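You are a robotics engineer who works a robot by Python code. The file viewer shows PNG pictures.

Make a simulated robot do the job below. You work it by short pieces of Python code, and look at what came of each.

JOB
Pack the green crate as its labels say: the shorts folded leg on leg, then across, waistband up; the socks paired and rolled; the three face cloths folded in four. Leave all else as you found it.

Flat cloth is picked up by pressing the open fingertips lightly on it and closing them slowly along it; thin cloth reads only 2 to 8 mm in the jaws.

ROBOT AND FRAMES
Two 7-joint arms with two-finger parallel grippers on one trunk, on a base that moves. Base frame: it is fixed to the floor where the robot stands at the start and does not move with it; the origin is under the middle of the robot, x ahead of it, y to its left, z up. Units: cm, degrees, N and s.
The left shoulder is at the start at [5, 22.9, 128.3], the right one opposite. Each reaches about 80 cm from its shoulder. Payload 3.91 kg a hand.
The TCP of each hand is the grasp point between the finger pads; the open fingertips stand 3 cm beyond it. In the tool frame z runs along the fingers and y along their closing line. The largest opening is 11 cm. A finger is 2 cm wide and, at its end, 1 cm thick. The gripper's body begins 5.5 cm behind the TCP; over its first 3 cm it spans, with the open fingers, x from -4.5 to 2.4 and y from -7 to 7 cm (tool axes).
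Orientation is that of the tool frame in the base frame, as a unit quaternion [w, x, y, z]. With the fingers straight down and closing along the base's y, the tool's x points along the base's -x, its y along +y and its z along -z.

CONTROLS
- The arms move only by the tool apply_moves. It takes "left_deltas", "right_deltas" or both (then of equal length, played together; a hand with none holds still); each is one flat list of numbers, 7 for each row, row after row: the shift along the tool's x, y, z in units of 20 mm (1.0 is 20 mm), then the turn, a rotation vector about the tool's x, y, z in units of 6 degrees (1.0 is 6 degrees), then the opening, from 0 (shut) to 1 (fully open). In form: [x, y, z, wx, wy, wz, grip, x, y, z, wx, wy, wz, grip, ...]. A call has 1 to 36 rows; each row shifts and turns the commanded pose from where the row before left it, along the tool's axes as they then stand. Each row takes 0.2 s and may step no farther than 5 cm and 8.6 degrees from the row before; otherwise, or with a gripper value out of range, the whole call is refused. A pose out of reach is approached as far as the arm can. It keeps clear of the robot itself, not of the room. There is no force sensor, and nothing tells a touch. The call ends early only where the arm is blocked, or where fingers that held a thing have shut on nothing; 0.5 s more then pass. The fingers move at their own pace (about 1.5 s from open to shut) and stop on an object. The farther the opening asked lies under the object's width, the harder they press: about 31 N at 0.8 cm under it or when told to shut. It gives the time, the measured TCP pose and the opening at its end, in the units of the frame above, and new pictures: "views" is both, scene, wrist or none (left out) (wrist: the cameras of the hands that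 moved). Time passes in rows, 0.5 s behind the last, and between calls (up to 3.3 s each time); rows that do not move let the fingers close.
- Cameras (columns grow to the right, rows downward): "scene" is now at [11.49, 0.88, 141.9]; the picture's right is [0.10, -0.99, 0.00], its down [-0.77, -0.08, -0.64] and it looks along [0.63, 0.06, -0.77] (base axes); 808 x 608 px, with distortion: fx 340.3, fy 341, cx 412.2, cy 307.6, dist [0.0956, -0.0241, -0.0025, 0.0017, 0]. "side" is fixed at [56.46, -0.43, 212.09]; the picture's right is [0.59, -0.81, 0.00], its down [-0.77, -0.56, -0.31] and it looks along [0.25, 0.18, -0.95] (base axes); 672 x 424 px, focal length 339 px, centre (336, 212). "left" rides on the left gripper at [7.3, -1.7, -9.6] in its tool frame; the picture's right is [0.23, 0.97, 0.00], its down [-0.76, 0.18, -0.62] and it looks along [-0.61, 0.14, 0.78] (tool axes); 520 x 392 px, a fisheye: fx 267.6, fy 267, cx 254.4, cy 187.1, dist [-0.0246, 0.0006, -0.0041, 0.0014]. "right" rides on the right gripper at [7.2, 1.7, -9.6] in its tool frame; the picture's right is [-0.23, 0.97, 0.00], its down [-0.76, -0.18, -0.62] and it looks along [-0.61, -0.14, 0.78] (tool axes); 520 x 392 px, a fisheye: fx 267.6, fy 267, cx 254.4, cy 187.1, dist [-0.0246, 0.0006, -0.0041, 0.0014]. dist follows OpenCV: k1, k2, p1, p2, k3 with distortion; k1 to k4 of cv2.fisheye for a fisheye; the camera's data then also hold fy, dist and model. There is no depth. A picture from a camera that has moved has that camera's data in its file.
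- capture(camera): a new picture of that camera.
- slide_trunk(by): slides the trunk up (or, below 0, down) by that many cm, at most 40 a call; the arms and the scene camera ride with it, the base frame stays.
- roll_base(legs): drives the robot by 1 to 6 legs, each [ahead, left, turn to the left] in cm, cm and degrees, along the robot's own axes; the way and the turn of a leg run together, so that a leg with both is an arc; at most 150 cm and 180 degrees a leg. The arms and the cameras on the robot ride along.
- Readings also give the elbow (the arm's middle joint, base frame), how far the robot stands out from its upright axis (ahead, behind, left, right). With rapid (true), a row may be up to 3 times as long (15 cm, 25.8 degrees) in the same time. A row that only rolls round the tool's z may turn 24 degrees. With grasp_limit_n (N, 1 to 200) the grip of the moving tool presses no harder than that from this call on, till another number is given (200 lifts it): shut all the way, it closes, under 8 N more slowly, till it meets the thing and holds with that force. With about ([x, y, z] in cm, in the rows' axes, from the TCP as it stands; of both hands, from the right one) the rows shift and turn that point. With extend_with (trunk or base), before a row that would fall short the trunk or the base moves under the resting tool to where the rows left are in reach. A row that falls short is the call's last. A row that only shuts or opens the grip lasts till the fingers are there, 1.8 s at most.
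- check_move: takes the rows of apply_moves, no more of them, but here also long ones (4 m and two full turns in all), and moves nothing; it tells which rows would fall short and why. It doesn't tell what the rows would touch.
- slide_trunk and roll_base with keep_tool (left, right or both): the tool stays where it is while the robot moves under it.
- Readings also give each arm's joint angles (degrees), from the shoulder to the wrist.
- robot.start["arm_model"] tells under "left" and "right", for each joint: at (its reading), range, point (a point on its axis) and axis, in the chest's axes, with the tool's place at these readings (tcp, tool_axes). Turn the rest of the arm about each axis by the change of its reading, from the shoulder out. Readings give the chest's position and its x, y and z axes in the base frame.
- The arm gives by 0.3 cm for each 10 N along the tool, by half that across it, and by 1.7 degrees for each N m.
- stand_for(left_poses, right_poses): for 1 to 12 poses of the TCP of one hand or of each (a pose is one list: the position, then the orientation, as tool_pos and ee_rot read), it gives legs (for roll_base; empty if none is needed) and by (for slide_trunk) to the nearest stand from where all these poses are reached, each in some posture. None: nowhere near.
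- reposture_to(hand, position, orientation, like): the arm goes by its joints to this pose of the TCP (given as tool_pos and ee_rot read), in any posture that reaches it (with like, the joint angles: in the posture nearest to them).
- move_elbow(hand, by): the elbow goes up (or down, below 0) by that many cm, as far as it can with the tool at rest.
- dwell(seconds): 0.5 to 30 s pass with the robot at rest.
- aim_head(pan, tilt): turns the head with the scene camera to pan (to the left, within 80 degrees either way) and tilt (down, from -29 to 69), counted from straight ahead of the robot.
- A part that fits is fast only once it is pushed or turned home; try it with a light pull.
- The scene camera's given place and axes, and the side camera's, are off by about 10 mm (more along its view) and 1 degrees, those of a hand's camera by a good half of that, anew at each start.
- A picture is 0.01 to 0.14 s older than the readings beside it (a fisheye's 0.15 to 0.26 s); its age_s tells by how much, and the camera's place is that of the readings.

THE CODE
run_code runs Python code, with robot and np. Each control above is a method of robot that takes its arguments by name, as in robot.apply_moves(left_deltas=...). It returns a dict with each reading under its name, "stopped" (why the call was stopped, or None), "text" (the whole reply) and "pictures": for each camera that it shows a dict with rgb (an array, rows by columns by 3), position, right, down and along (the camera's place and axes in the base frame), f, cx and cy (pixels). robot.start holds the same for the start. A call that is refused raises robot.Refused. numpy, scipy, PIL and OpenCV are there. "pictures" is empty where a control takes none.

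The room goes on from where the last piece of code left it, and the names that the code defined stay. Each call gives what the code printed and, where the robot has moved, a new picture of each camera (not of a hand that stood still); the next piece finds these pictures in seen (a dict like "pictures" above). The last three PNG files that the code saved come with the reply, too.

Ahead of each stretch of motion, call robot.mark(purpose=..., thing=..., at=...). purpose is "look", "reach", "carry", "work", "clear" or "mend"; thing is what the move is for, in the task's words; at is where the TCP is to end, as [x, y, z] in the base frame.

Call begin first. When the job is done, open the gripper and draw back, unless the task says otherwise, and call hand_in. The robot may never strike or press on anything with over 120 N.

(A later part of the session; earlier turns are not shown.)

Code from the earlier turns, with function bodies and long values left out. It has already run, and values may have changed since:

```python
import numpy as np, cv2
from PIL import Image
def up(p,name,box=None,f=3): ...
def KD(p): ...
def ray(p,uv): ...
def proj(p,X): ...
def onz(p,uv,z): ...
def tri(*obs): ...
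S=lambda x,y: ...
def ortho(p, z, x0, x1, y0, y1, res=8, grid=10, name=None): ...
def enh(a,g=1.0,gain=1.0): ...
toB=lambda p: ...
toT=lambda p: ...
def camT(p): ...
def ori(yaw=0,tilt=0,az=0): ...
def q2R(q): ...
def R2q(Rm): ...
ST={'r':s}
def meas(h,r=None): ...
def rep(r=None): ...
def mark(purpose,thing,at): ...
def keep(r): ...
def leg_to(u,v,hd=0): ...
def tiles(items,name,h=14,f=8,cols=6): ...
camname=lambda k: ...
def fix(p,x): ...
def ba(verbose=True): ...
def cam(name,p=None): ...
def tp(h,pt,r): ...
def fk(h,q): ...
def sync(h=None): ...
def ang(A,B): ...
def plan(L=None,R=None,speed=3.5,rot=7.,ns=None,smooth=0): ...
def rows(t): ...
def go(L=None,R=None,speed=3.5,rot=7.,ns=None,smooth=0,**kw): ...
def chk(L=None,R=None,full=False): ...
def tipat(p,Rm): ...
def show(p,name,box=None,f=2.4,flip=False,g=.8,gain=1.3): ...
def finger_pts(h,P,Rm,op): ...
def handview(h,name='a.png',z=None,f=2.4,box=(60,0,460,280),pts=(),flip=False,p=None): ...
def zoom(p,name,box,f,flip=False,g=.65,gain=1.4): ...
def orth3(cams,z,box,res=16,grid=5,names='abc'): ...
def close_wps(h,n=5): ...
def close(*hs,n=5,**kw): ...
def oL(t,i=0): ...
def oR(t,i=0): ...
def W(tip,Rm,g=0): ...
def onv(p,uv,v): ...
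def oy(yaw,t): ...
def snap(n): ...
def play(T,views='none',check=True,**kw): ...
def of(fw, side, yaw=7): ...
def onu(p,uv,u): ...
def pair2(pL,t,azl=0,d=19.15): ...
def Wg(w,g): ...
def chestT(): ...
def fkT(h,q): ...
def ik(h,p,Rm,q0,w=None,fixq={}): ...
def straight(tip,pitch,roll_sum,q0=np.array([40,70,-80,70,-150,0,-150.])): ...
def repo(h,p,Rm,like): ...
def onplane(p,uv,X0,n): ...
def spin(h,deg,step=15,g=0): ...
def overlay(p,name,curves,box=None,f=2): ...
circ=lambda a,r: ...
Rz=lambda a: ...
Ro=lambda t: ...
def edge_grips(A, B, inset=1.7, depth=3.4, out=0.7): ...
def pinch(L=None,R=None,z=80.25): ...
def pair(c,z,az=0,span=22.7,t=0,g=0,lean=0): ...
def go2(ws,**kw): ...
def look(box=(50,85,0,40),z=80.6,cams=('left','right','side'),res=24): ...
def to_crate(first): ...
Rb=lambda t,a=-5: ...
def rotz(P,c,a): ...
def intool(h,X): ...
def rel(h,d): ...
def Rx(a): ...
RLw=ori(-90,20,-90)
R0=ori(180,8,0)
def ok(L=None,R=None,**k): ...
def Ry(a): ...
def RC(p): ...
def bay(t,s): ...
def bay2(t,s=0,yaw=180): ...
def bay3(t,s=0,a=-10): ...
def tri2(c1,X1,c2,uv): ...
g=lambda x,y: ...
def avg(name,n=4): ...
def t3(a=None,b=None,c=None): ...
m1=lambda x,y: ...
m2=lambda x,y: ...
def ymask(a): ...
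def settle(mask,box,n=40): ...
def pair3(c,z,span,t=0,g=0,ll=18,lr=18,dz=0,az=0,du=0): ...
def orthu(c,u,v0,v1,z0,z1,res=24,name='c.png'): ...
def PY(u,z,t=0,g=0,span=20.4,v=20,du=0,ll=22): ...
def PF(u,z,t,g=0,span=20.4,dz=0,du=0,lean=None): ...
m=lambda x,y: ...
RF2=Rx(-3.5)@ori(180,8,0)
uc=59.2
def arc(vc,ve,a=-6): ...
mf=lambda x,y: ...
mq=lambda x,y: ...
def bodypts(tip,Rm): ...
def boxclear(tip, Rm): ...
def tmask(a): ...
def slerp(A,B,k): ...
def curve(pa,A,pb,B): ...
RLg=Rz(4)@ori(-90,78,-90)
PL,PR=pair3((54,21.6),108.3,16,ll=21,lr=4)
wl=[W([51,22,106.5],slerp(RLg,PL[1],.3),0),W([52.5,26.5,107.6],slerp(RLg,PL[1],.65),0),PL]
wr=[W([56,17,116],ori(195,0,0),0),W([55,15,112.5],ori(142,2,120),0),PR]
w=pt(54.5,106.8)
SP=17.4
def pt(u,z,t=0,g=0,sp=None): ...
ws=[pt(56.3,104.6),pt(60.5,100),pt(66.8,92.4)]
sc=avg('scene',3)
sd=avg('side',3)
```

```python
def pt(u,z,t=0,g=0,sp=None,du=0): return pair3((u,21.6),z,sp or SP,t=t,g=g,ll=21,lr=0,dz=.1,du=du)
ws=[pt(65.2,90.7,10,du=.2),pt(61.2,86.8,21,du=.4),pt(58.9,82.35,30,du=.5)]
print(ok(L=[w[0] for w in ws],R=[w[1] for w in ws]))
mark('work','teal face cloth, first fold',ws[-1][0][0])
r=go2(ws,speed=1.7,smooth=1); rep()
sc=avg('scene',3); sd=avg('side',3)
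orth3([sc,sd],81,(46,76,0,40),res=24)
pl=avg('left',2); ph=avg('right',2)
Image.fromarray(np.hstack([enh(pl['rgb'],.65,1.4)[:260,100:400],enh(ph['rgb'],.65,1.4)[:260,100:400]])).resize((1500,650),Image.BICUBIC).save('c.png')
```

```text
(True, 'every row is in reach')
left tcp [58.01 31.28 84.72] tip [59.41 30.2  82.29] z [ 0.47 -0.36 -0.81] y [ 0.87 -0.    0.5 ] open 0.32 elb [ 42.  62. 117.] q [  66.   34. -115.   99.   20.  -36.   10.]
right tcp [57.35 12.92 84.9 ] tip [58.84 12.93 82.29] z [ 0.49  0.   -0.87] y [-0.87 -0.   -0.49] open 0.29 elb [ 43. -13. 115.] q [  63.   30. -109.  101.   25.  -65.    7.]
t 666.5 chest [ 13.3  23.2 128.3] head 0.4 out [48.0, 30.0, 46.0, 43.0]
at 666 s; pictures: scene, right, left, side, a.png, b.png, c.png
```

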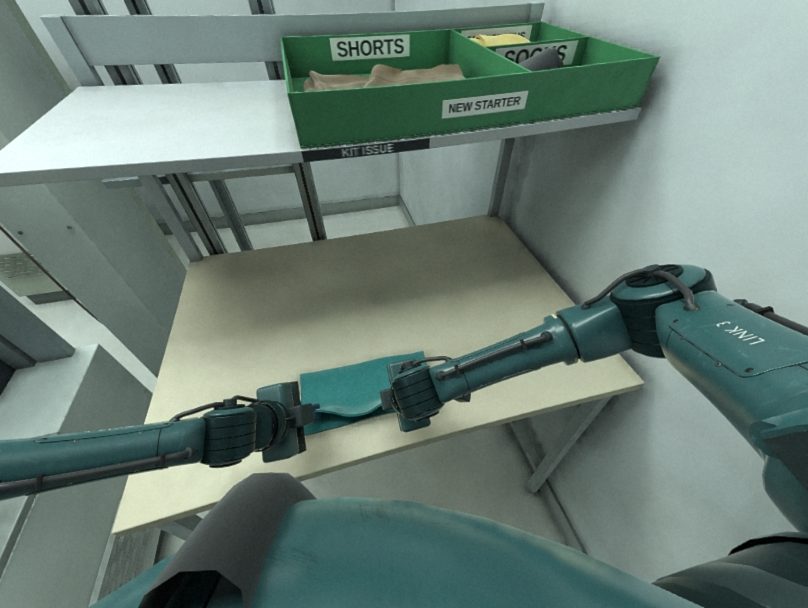

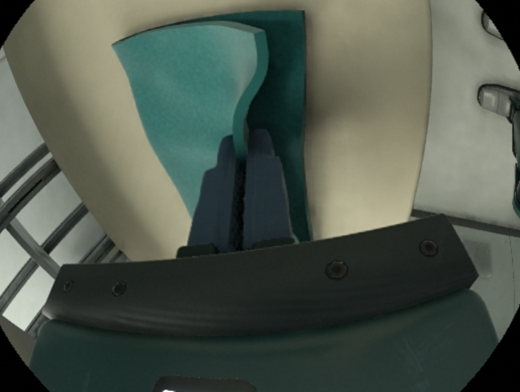

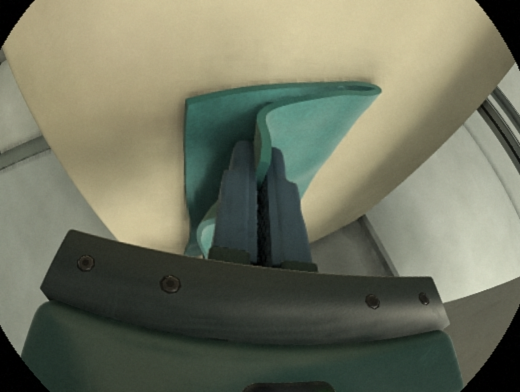

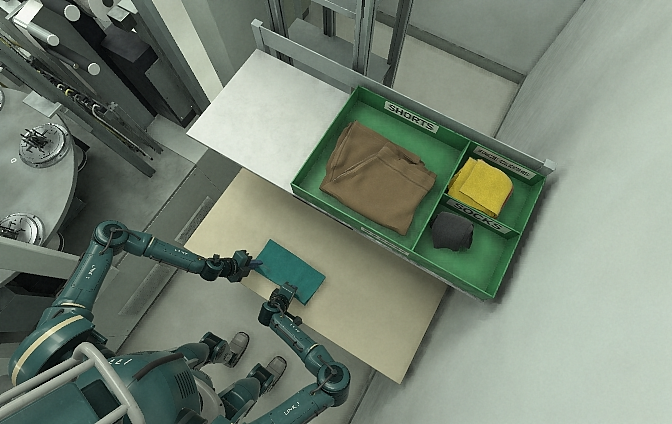

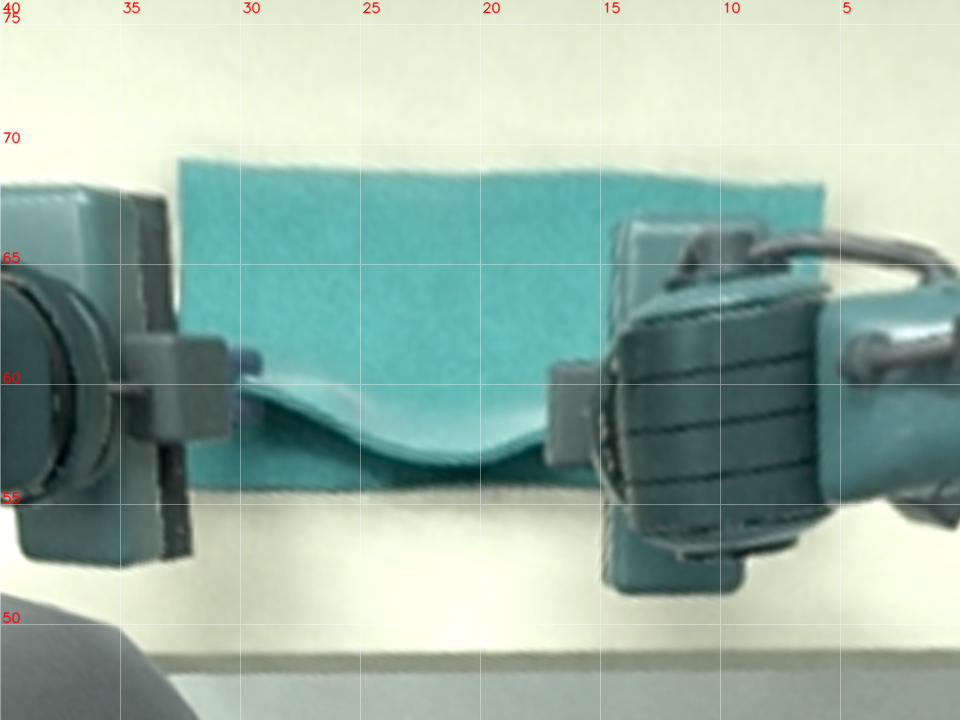

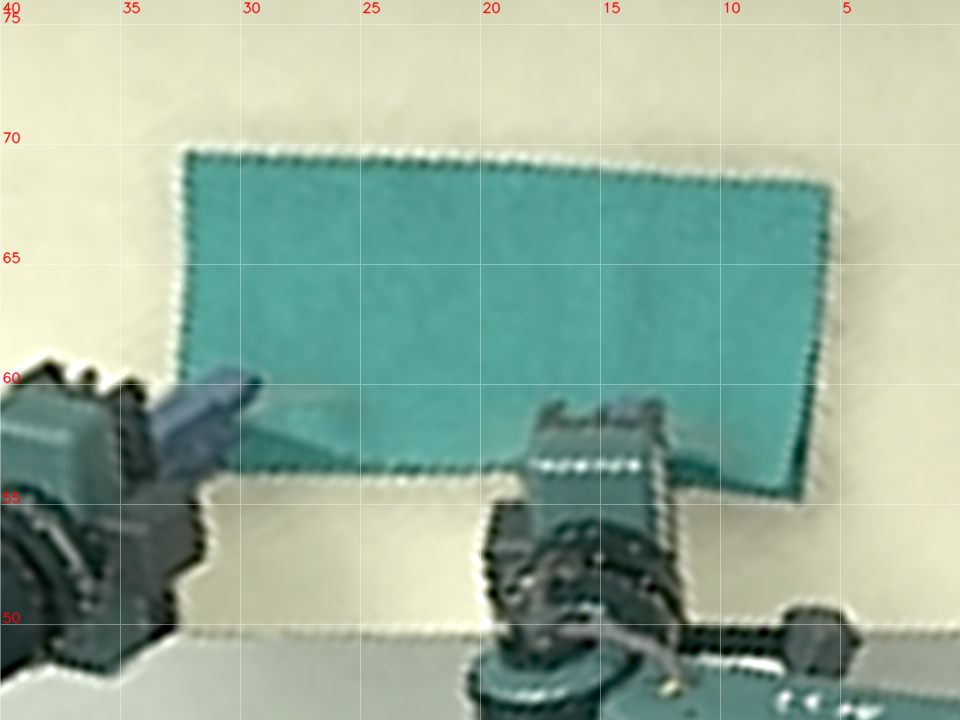

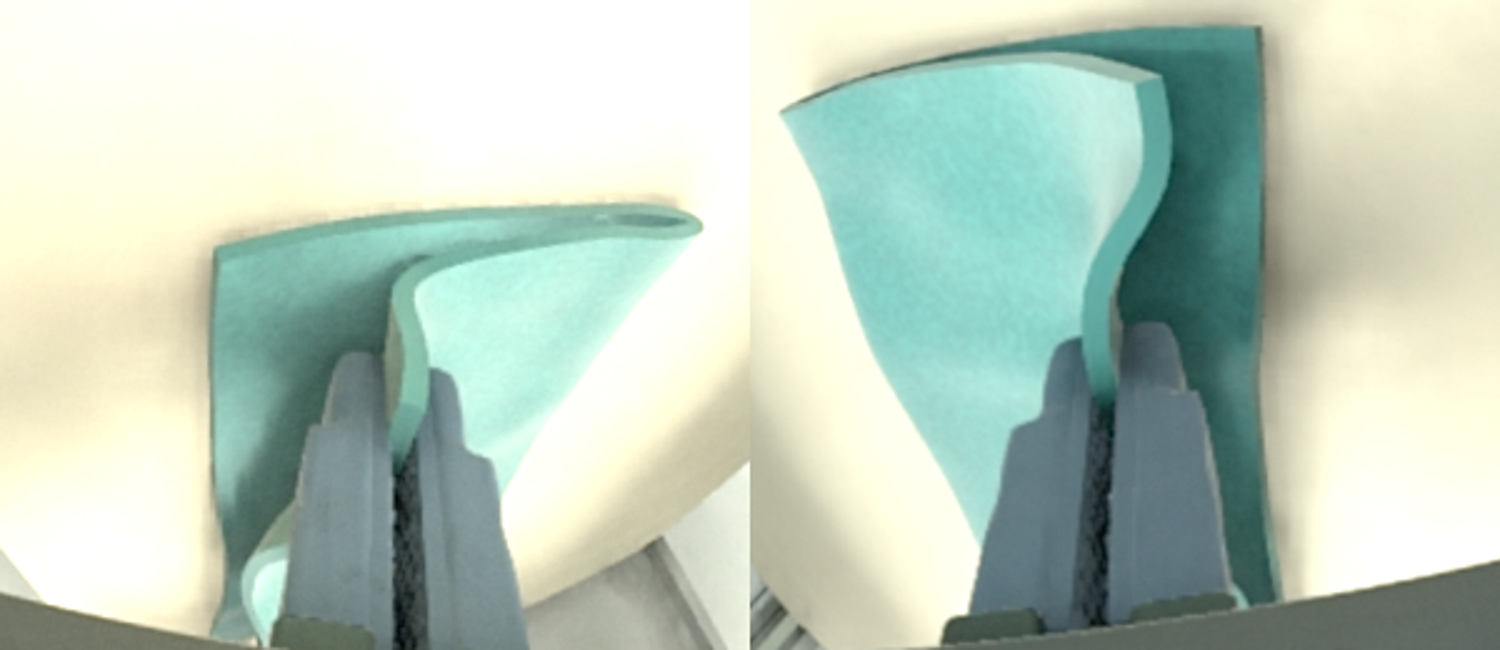

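```python
a,b=pt(58.9,82.6,30,g=.25,du=.5)
tl=a[0]+3*a[1][:,2]; tr=b[0]+3*b[1][:,2]
wl=[a,W(tl+[-.3,4.8,.4],a[1],.25),W(tl+[-.6,9.5,2.2],slerp(a[1],RLw,.2),.25),W([58,49,91],RLw,.2)]
wr=[b,W(tr+[-.7,-4.2,.4],b[1],.25),W(tr+[-1.3,-8.6,1.0],b[1],.26),W([57.5,3,88.5],ori(112,20,0),.34)]
print(ok(L=wl,R=wr))
mark('clear','teal face cloth',wr[-1][0])
r=go(L=wl,R=wr,ns=[3,3,3,None],smooth=1); rep()
sc=avg('scene',3); sd=avg('side',3)
orth3([sc,sd],81.1,(46,76,0,40),res=24)
```

```text
(True, 'every row is in reach')
left tcp [57.96 49.94 93.88] tip [57.96 48.92 91.06] z [-0.   -0.34 -0.94] y [ 1. -0. -0.] open 2.12 elb [ 37.  71. 129.] q [  94.   54. -127.   94.  112.  -45.  -65.]
right tcp [56.44  2.92 91.27] tip [57.46  2.94 88.45] z [ 0.34  0.01 -0.94] y [-0.87 -0.38 -0.32] open 3.71 elb [ 40. -21. 124.] q [  81.   48. -118.  113.   47.  -57.  -29.]
t 670.2 chest [ 13.3  23.2 128.4] head 0.4 out [51.0, 30.0, 54.0, 52.0]
at 670 s; pictures: scene, right, left, side, a.png, b.png
```

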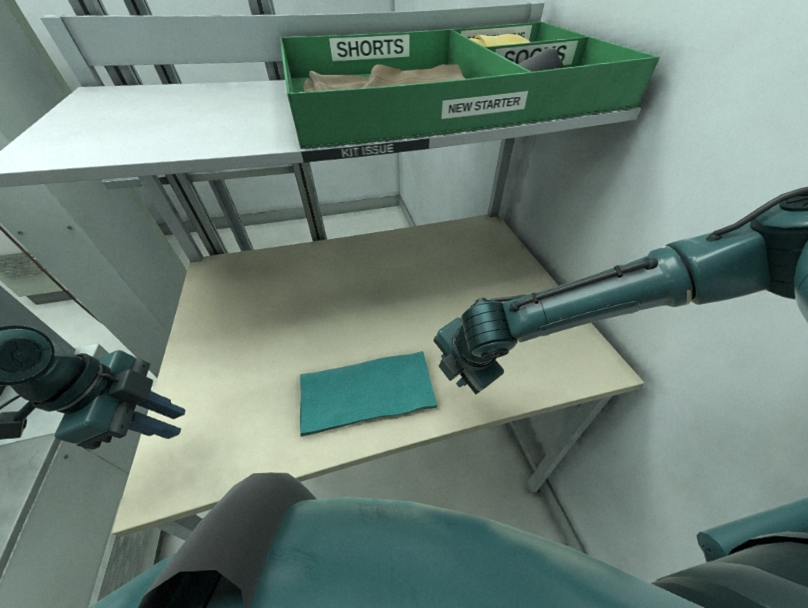

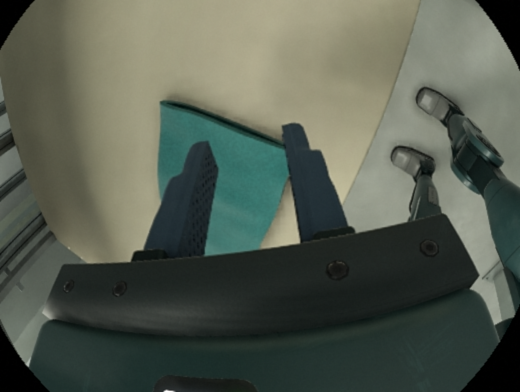

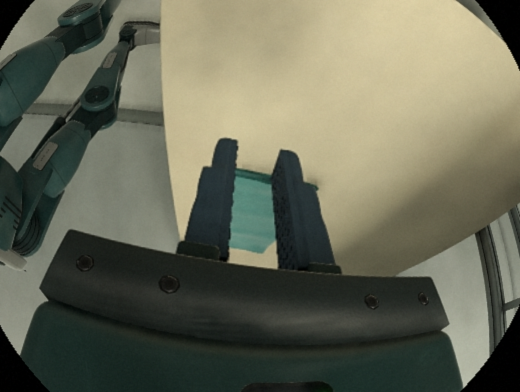

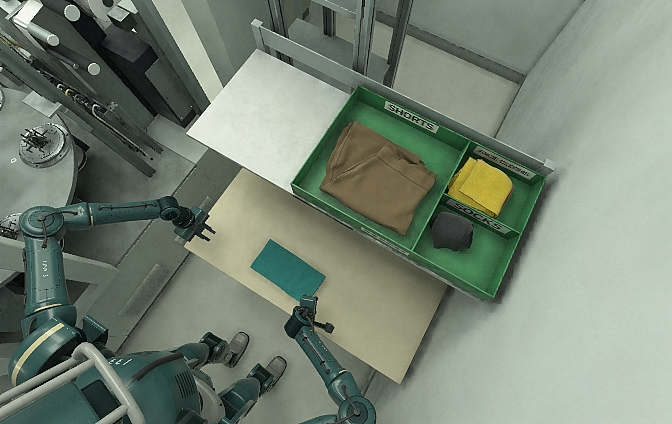

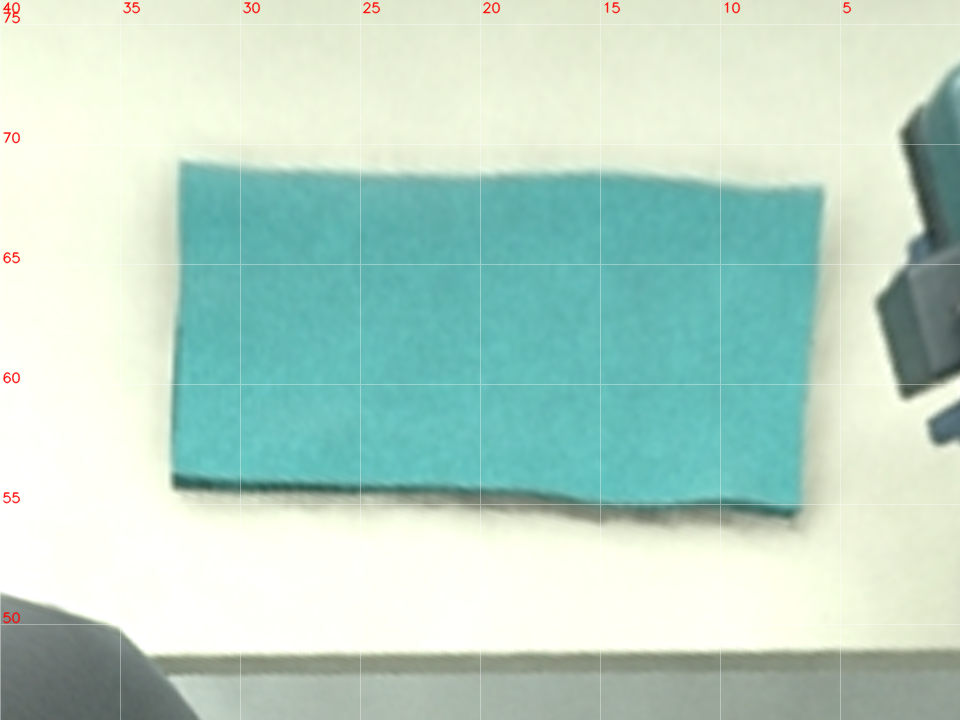

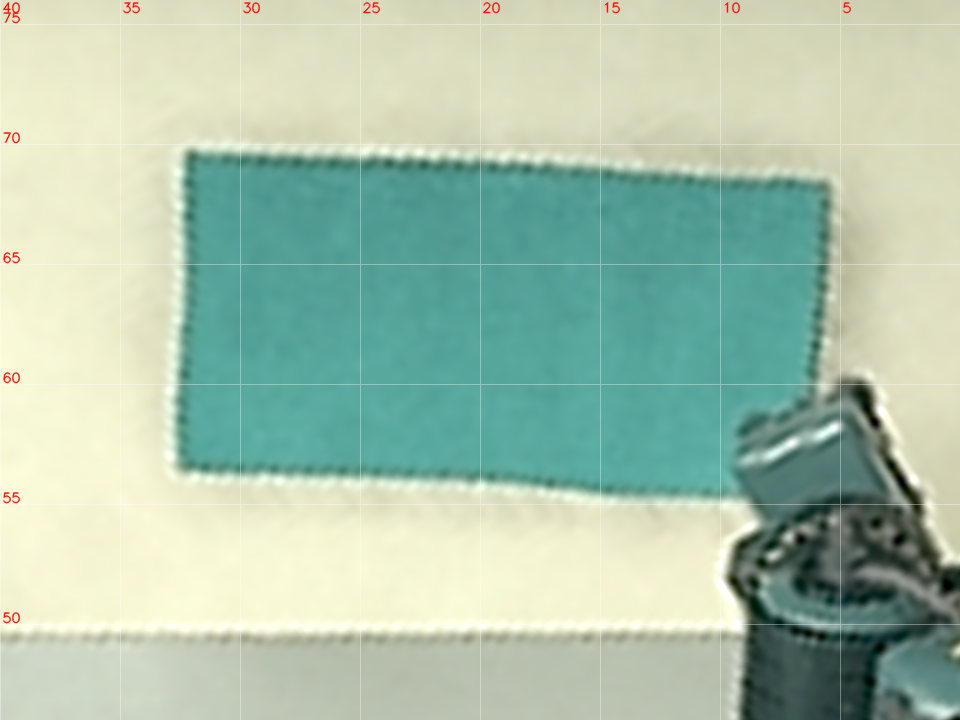

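```python
print(uc,R0.round(3),RF2.round(3),ang(R0,RF2))
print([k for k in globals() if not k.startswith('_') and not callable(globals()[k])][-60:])
vc=32.6-1.95; uc=62.6
RF3=Rz(2)@RF2
wr=[W([60,14,89.5],ori(145,13,0),.42),W([62,26,87],ori(174,9,0),.49),W([uc,vc,83.2],RF3,.5)]
print(ok(R=wr+[W([uc,vc,80.42],RF3,.5)],smooth=1))
q=np.array(ST['r']['right_joint angles'])
for w in wr+[W([uc,vc,80.42],RF3,.5)]: s=ik('right',w[0],w[1],q); q=s[0]; print(s)
```

```text
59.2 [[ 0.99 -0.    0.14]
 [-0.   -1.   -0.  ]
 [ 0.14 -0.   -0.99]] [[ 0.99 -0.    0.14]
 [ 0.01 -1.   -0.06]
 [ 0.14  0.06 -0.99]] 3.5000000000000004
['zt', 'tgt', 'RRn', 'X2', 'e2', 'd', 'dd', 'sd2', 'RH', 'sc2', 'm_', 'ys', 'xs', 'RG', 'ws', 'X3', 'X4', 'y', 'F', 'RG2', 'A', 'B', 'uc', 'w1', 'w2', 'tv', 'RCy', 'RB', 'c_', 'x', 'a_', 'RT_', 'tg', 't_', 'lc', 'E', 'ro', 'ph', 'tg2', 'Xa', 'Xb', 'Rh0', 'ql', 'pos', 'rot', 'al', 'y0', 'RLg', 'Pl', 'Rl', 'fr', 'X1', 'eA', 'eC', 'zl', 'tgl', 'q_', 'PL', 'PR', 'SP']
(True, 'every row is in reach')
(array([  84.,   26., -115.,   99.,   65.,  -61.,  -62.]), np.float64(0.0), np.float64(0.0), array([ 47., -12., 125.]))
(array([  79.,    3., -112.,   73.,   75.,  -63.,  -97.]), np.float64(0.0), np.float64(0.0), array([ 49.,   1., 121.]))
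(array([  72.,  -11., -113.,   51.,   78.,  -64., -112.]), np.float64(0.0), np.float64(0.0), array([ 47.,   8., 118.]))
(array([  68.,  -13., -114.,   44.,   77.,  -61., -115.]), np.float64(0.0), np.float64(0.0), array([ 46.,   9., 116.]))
at 670 s; pictures: scene, side
```

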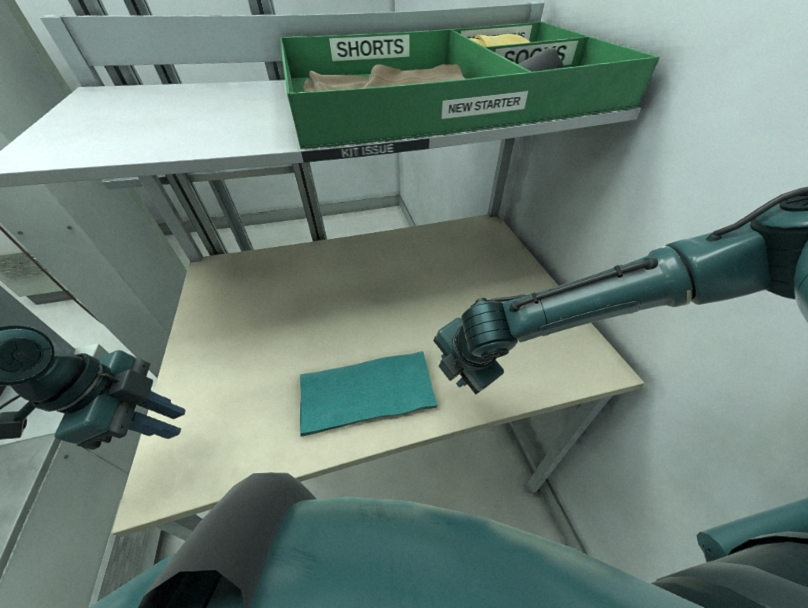

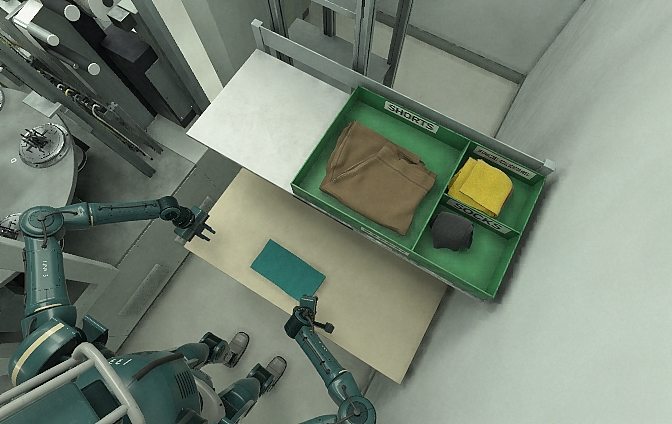

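```python
RF3=Rz(-1.5)@RF2; vc=30.55
wr=[W([60,14,89.5],ori(145,13,0),.42),W([62,26,87],ori(172,9,0),.49),W([uc,vc,83.],RF3,.5)]
mark('reach','teal face cloth, left end',tipat([uc,vc,80.42],RF3))
r=go(R=wr,smooth=1); rep()
ph=handview('right','a.png',z=80.42,flip=True,f=3,box=(80,0,440,260))
print(onz(ph,[[260,100]],81))
orth3([ph],81.0,(52,74,18,40),res=36,grid=2,names='b')
```

```text
left tcp [57.98 49.89 93.89] tip [57.97 48.87 91.07] z [-0.   -0.34 -0.94] y [ 1. -0.  0.] open 2.12 elb [ 37.  70. 129.] q [  94.   54. -127.   94.  112.  -45.  -65.]
right tcp [62.14 30.67 85.92] tip [62.55 30.49 82.95] z [ 0.14 -0.06 -0.99] y [-0.02 -1.    0.06] open 5.51 elb [ 47.   9. 119.] q [  73.  -12. -116.   50.   81.  -62. -109.]
t 673.0 chest [ 13.3  23.2 128.4] head 0.4 out [57.0, 30.0, 54.0, 30.0]
[64.43 29.2  81.  ]
at 673 s; pictures: scene, right, side, a.png, b.png
```

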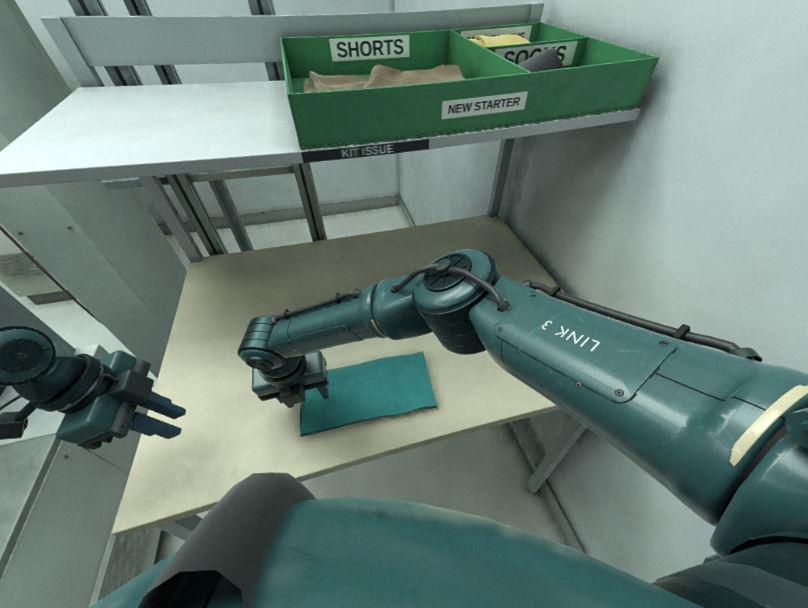

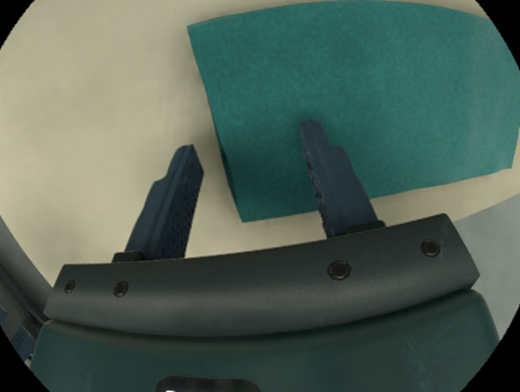

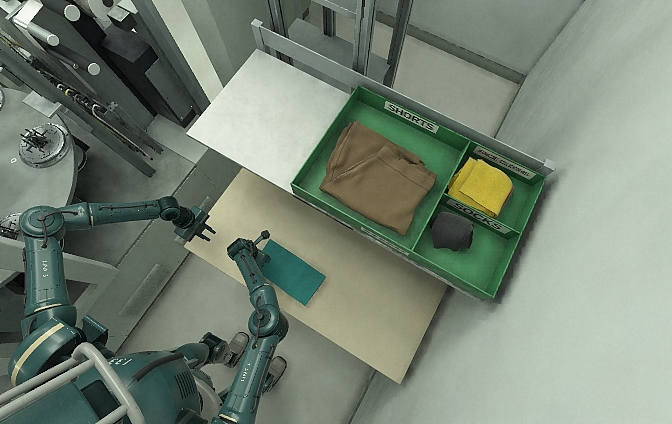

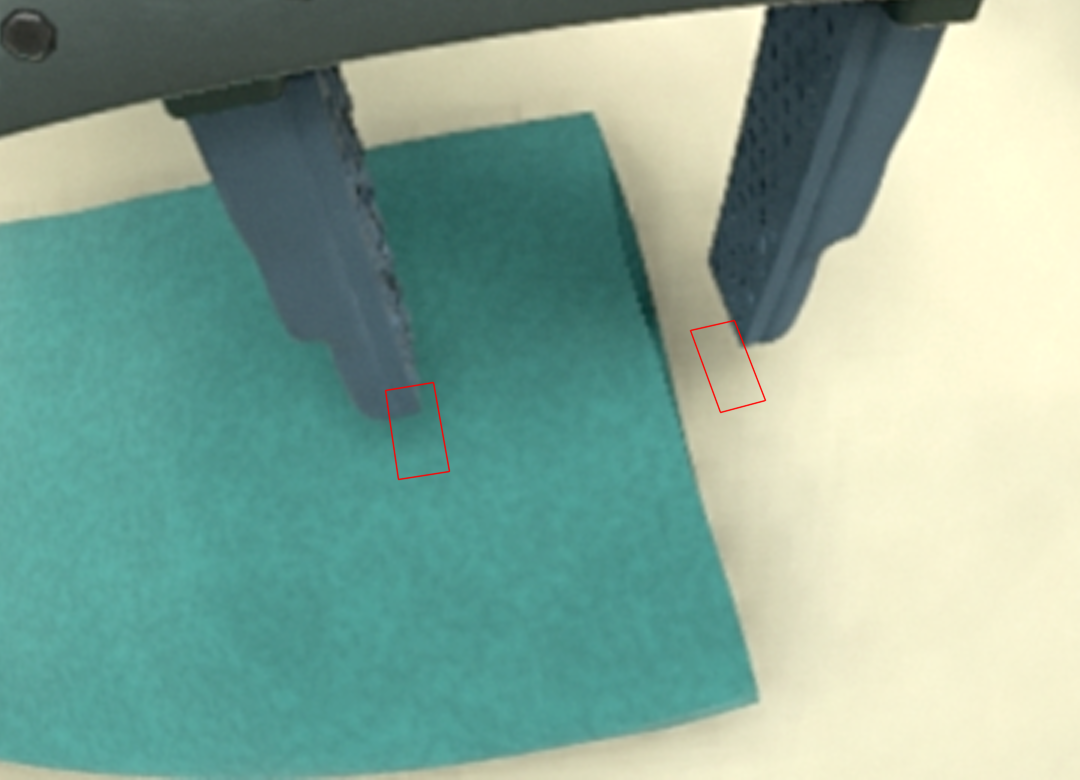

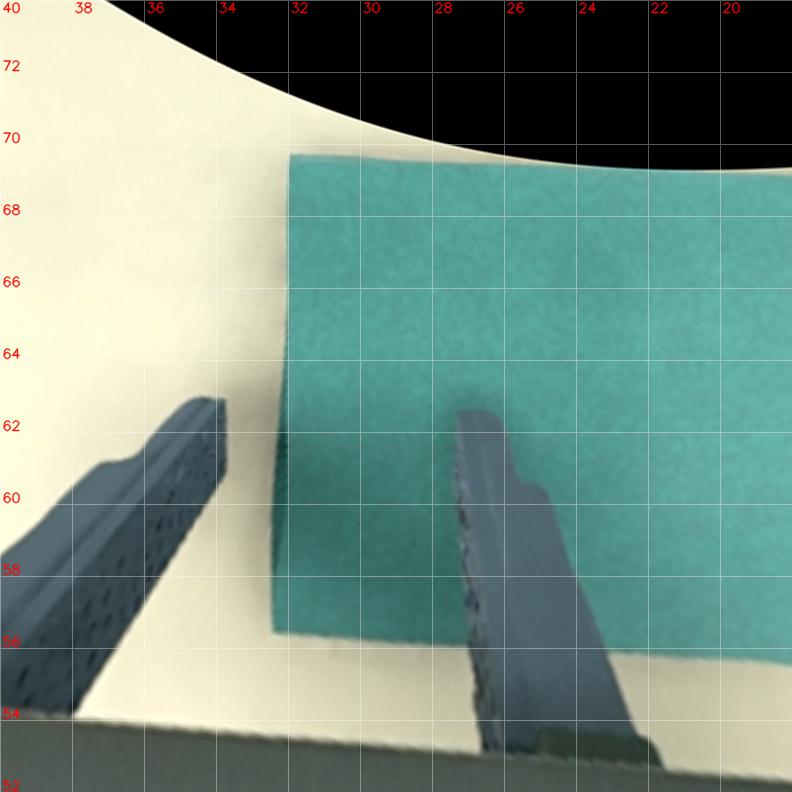

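```python
vc=30.3; uc=62.8
r=go(R=[W([uc,vc,81.3],RF3,.5),W([uc,vc,80.42],RF3,.5),W([uc,vc,80.42],RF3,0)],ns=[2,2,10]); rep()
ph=handview('right','a.png',flip=True,f=3,box=(80,0,440,260))
sc=avg('scene',3); sd=avg('side',3)
orth3([sc,sd],81.1,(46,76,0,40),res=24,names='bc')
```

```text
left tcp [57.91 49.9  93.91] tip [57.91 48.88 91.09] z [-0.   -0.34 -0.94] y [ 1. -0.  0.] open 2.12 elb [ 37.  70. 129.] q [  94.   54. -127.   94.  112.  -45.  -65.]
right tcp [62.46 30.38 83.86] tip [62.89 30.17 80.9 ] z [ 0.14 -0.07 -0.99] y [-0.02 -1.    0.07] open 1.19 elb [ 46.   9. 117.] q [  69.  -13. -116.   44.   80.  -61. -111.]
t 678.0 chest [ 13.2  23.2 128.4] head 0.4 out [57.0, 30.0, 54.0, 30.0]
at 678 s; pictures: scene, right, side, a.png, b.png, c.png
```

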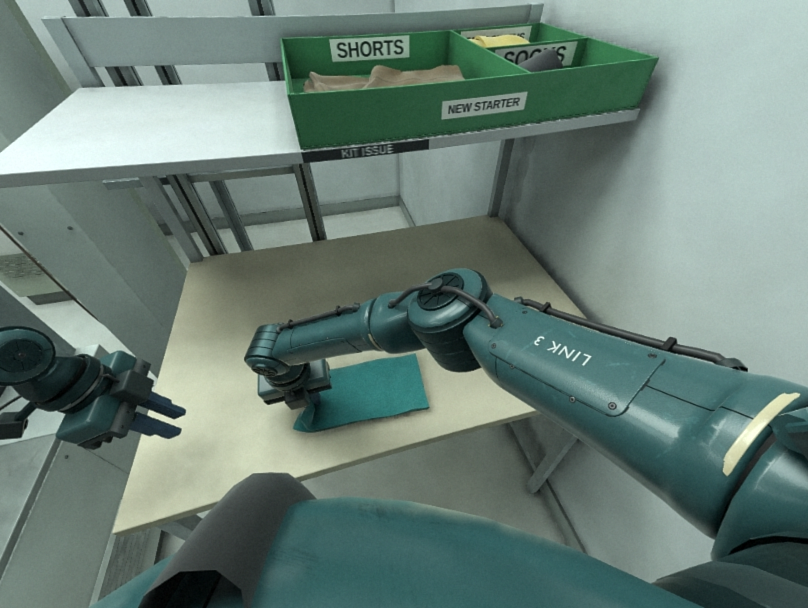

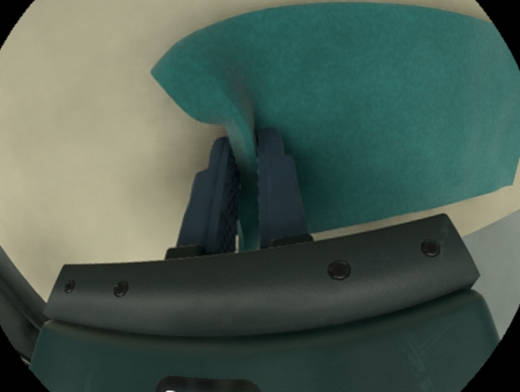

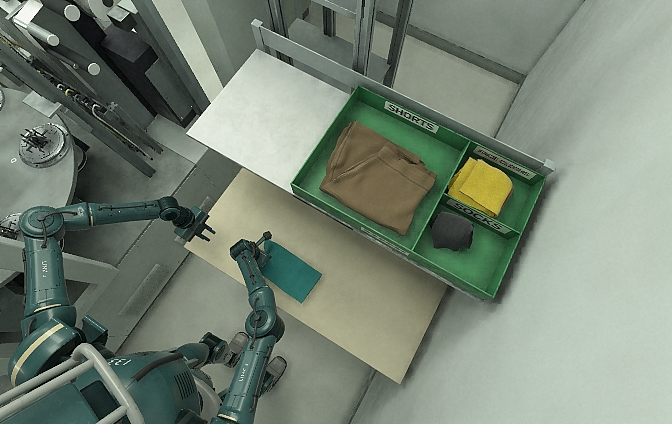

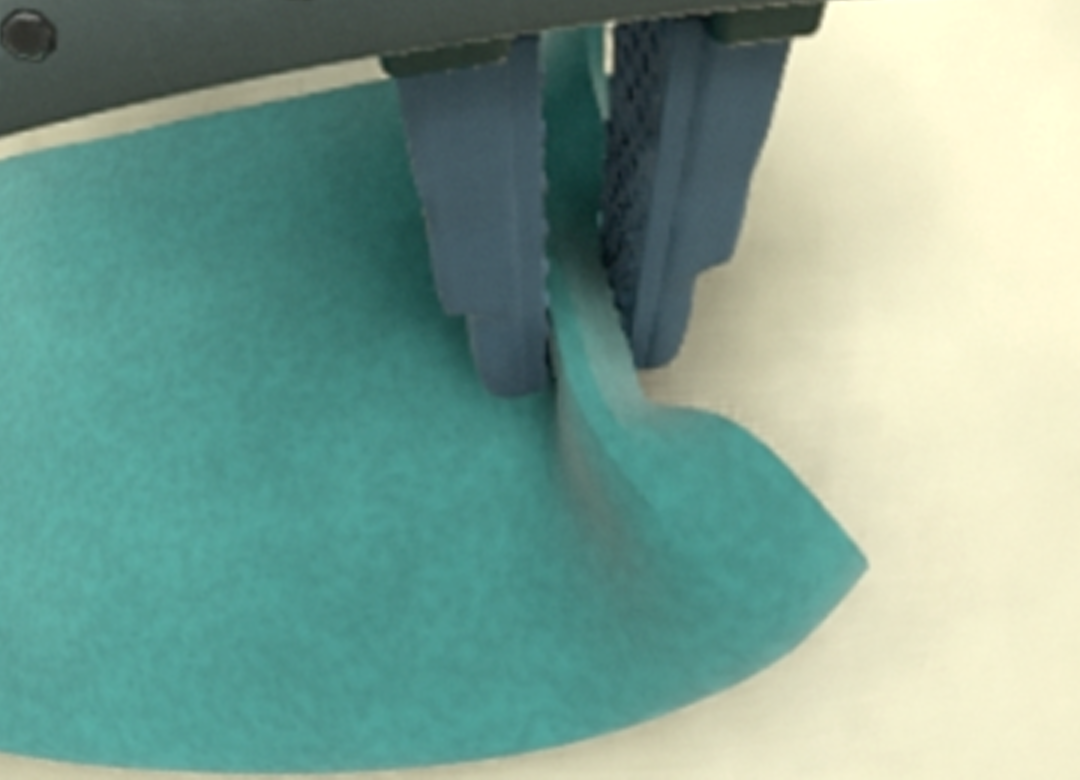

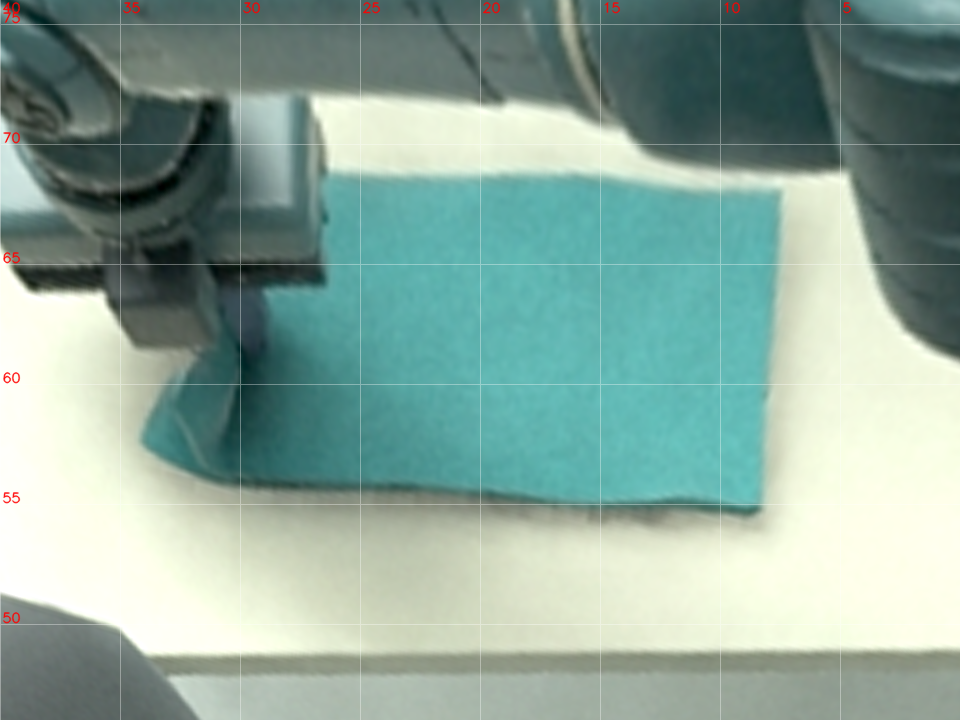

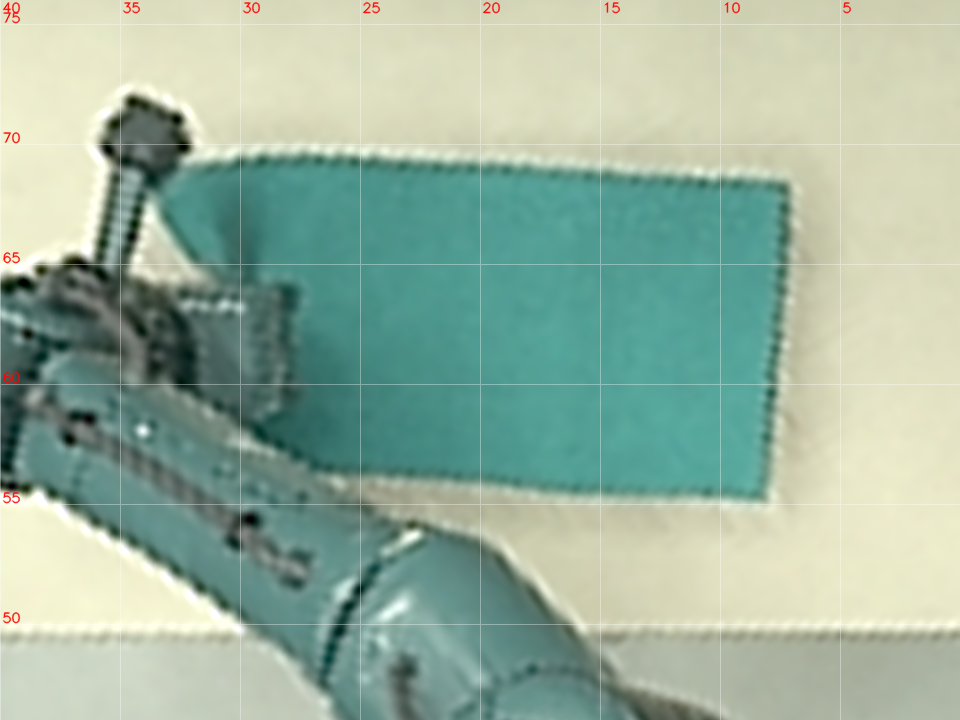

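```python
ve=12.1; a=-4
def arc2(vc,ve,a,u0,u1):
    P=[(vc-1.15,83,Rz(-1.5)@R0),(vc-3.65,86.3,Rz(-1.5)@R0),(vc-6.95,89.5,Rz(-2)@Rx(8)@R0),(vc-10,90,Rz(-2)@Rx(18)@R0),(vc-13.6,87.9,Rz(-3)@Rx(38)@R0),(ve+1.5,85.3,Rz(a)@Rx(50)@R0),(ve,83.5,Rz(a)@Rx(53)@R0)]
    return [W([u0+(u1-u0)*(vc-v)/(vc-ve),v,z],Rm,0) for v,z,Rm in P]
wr=arc2(vc,ve,a,62.8,62.05); print(ok(R=wr))
mark('work','teal face cloth, second fold',wr[-1][0])
r=go(R=wr,speed=1.8,smooth=1); rep()
ph=handview('right','a.png',flip=True,f=3,box=(60,0,440,260))
sc=avg('scene',3); sd=avg('side',3)
orth3([sc,sd],81.6,(48,76,-2,30),res=30,names='bc')
```

```text
(True, 'every row is in reach')
left tcp [57.99 49.89 93.86] tip [57.98 48.87 91.04] z [-0.   -0.34 -0.94] y [ 1. -0.  0.] open 2.12 elb [ 37.  70. 129.] q [  94.   54. -127.   94.  112.  -45.  -65.]
right tcp [61.41  9.81 85.27] tip [61.99 12.14 83.47] z [ 0.19  0.78 -0.6 ] y [-0.04 -0.61 -0.79] open 0.75 elb [ 31. -15. 105.] q [  24.   33.  -41.   75.   94.  -53. -172.]
t 682.3 chest [ 13.3  23.2 128.4] head 0.4 out [55.0, 30.0, 54.0, 46.0]
at 682 s; pictures: scene, right, side, a.png, b.png, c.png
```

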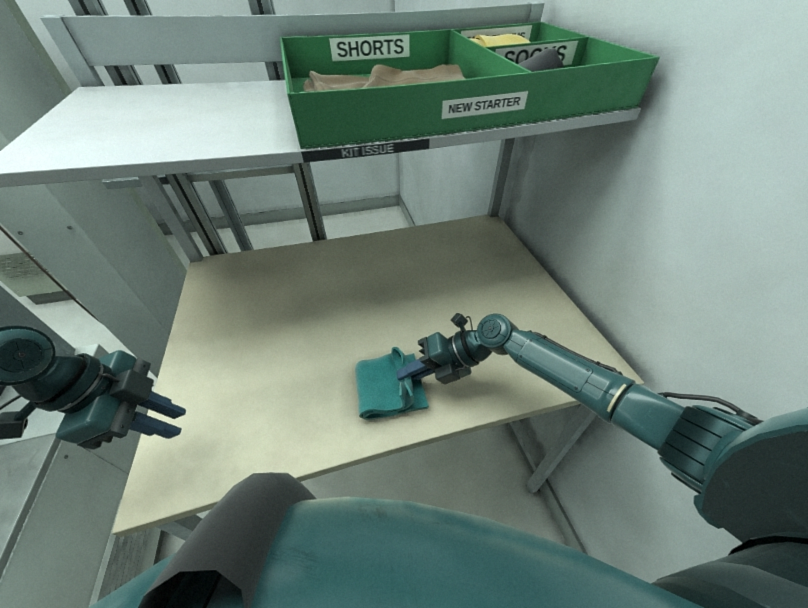

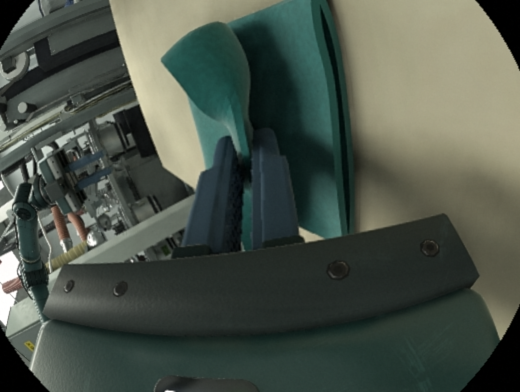

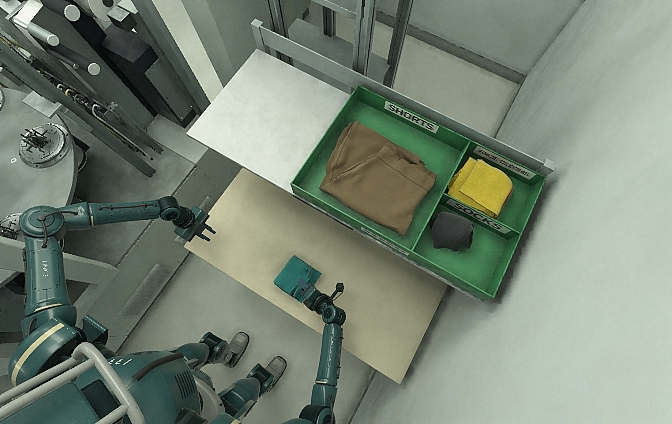

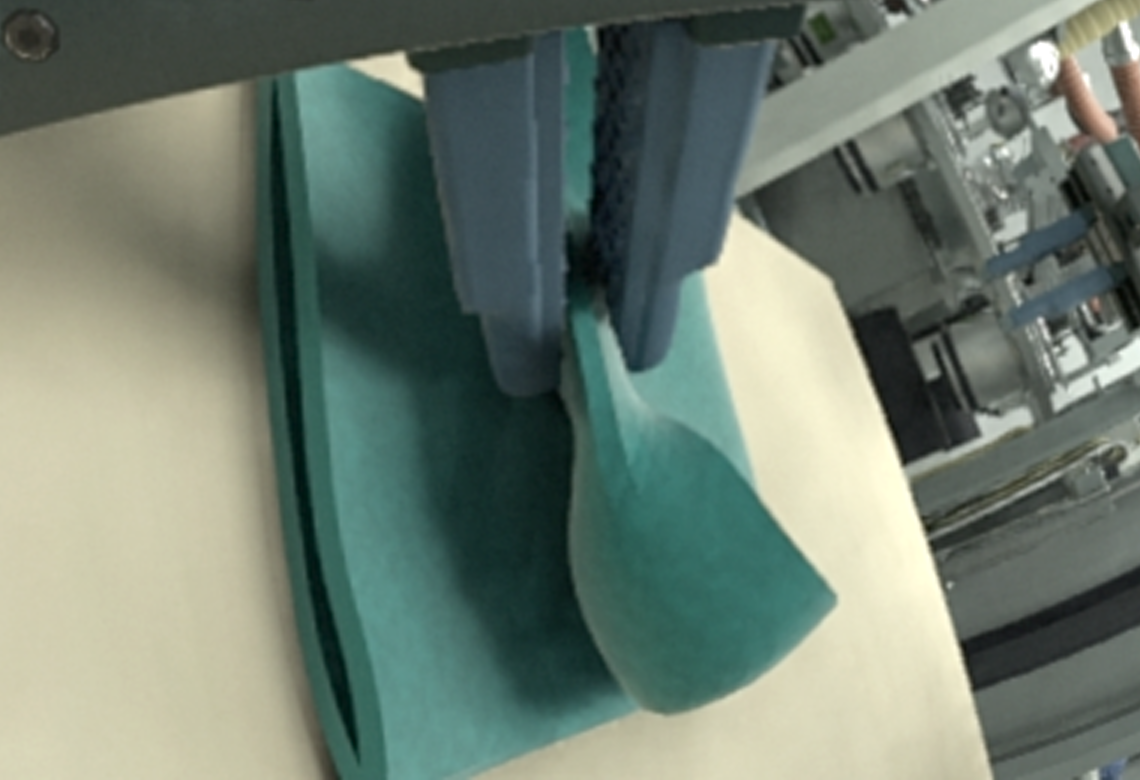

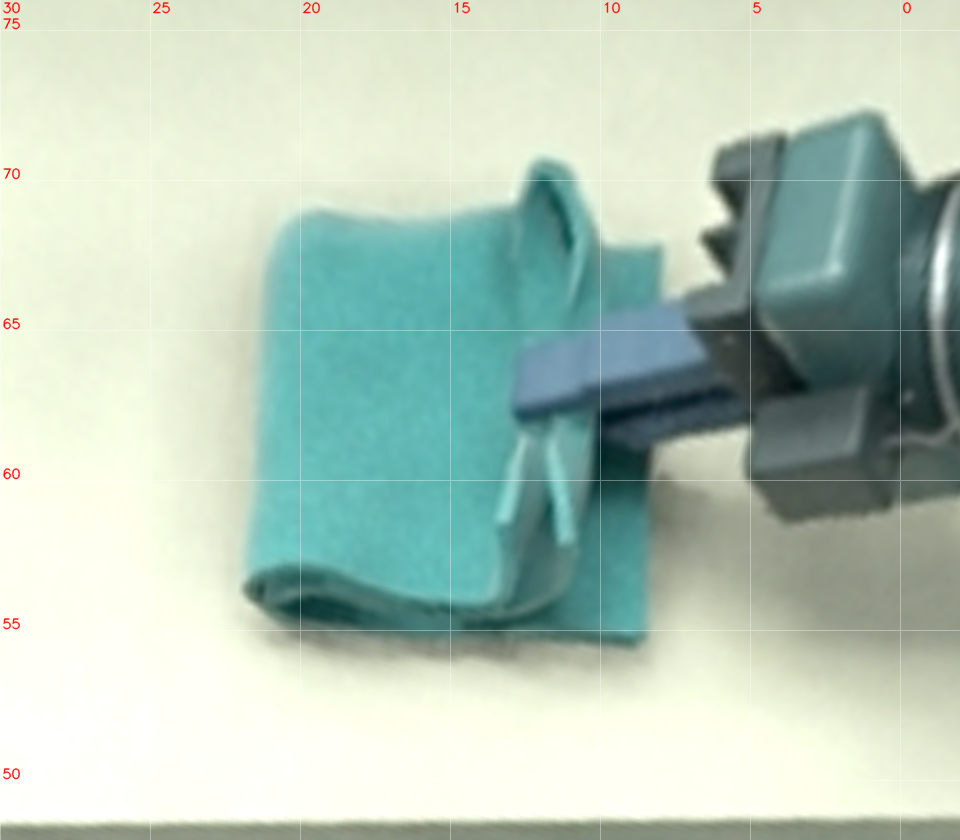

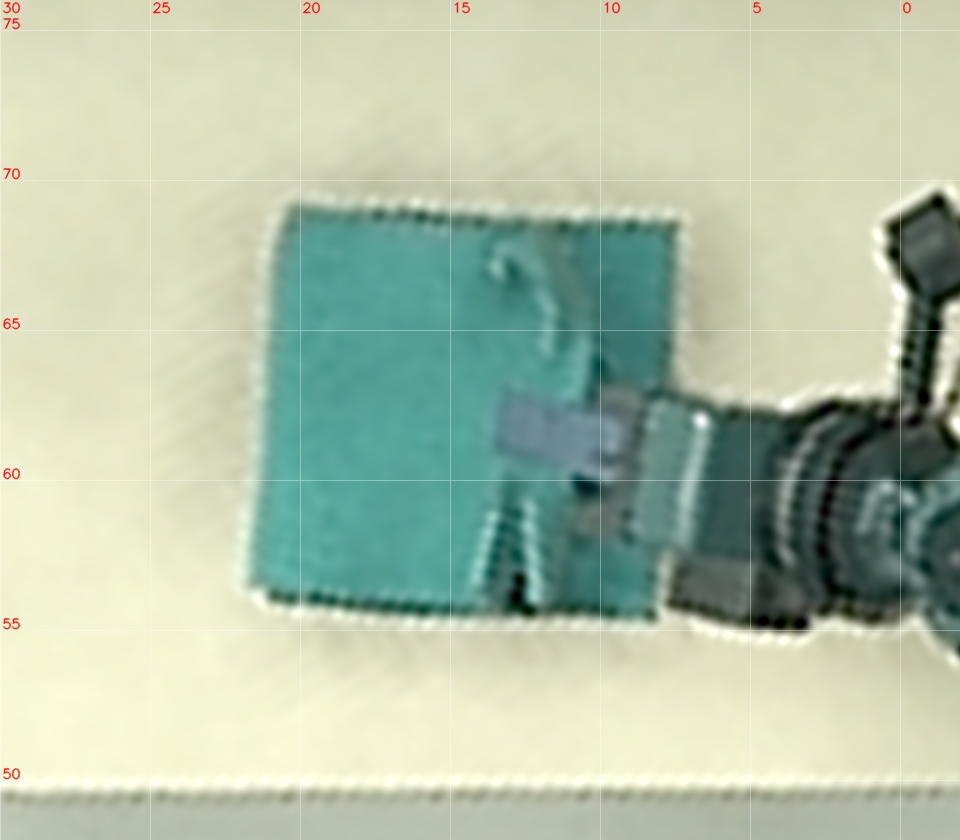

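```python
R1=Rz(-5)@Rx(53)@R0
wr=[W([62.05,12.0,83.7],R1,.29),W([61.9,9.5,83.65],R1,.29),W([61.6,6.0,83.6],R1,.29),W([59.5,3,85],Rz(-12)@Rx(53)@R0,.32),W([55.5,1.5,86.5],Rz(-20)@Rx(52)@R0,.35)]
print(ok(R=wr))
mark('clear','teal face cloth',wr[-1][0])
r=go(R=wr,ns=[4,3,3,2,2],smooth=1); rep()
ph=handview('right','a.png',flip=True,f=3,box=(60,0,440,260))
sc=avg('scene',3); sd=avg('side',3)
orth3([sc,sd],81.9,(48,76,-2,30),res=30,names='bc')
```

```text
(False, 'right hand would fall short: row 2, 3, 4 (row 2: joint 7 at its end (1 is at the shoulder); short by 1.0 cm and 0.0 degrees; another posture of the arm reaches the last pose; with extend_with the robot looks for a place from which the rows are in reach)')
right hand would fall short: row 7, 8, 9, 10 (row 7: joint 7 at its end (1 is at the shoulder); short by 0.6 cm and 0.0 degrees; another posture of the arm reaches the last pose; with extend_with the robot looks for a place from which the rows are in reach)
Traceback (most recent call last):
  File "code252", line 5, in <module>
    r=go(R=wr,ns=[4,3,3,2,2],smooth=1); rep()
  File "code11", line 49, in go
    def go(L=None,R=None,speed=3.5,rot=7.,ns=None,smooth=0,**kw): return play(plan(L,R,speed,rot,ns,smooth),**kw)
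                                                                         ~~~~^^^^^^^^^^^^^^^^^^^^^^^^^^^^^^^^^^^^
  File "code51", line 8, in play
    print(c['text'][:900]); raise RuntimeError('not in reach; nothing moved')
                            ^^^^^^^^^^^^^^^^^^^^^^^^^^^^^^^^^^^^^^^^^^^^^^^^^
RuntimeError: not in reach; nothing moved
at 682 s; pictures: scene, side
```

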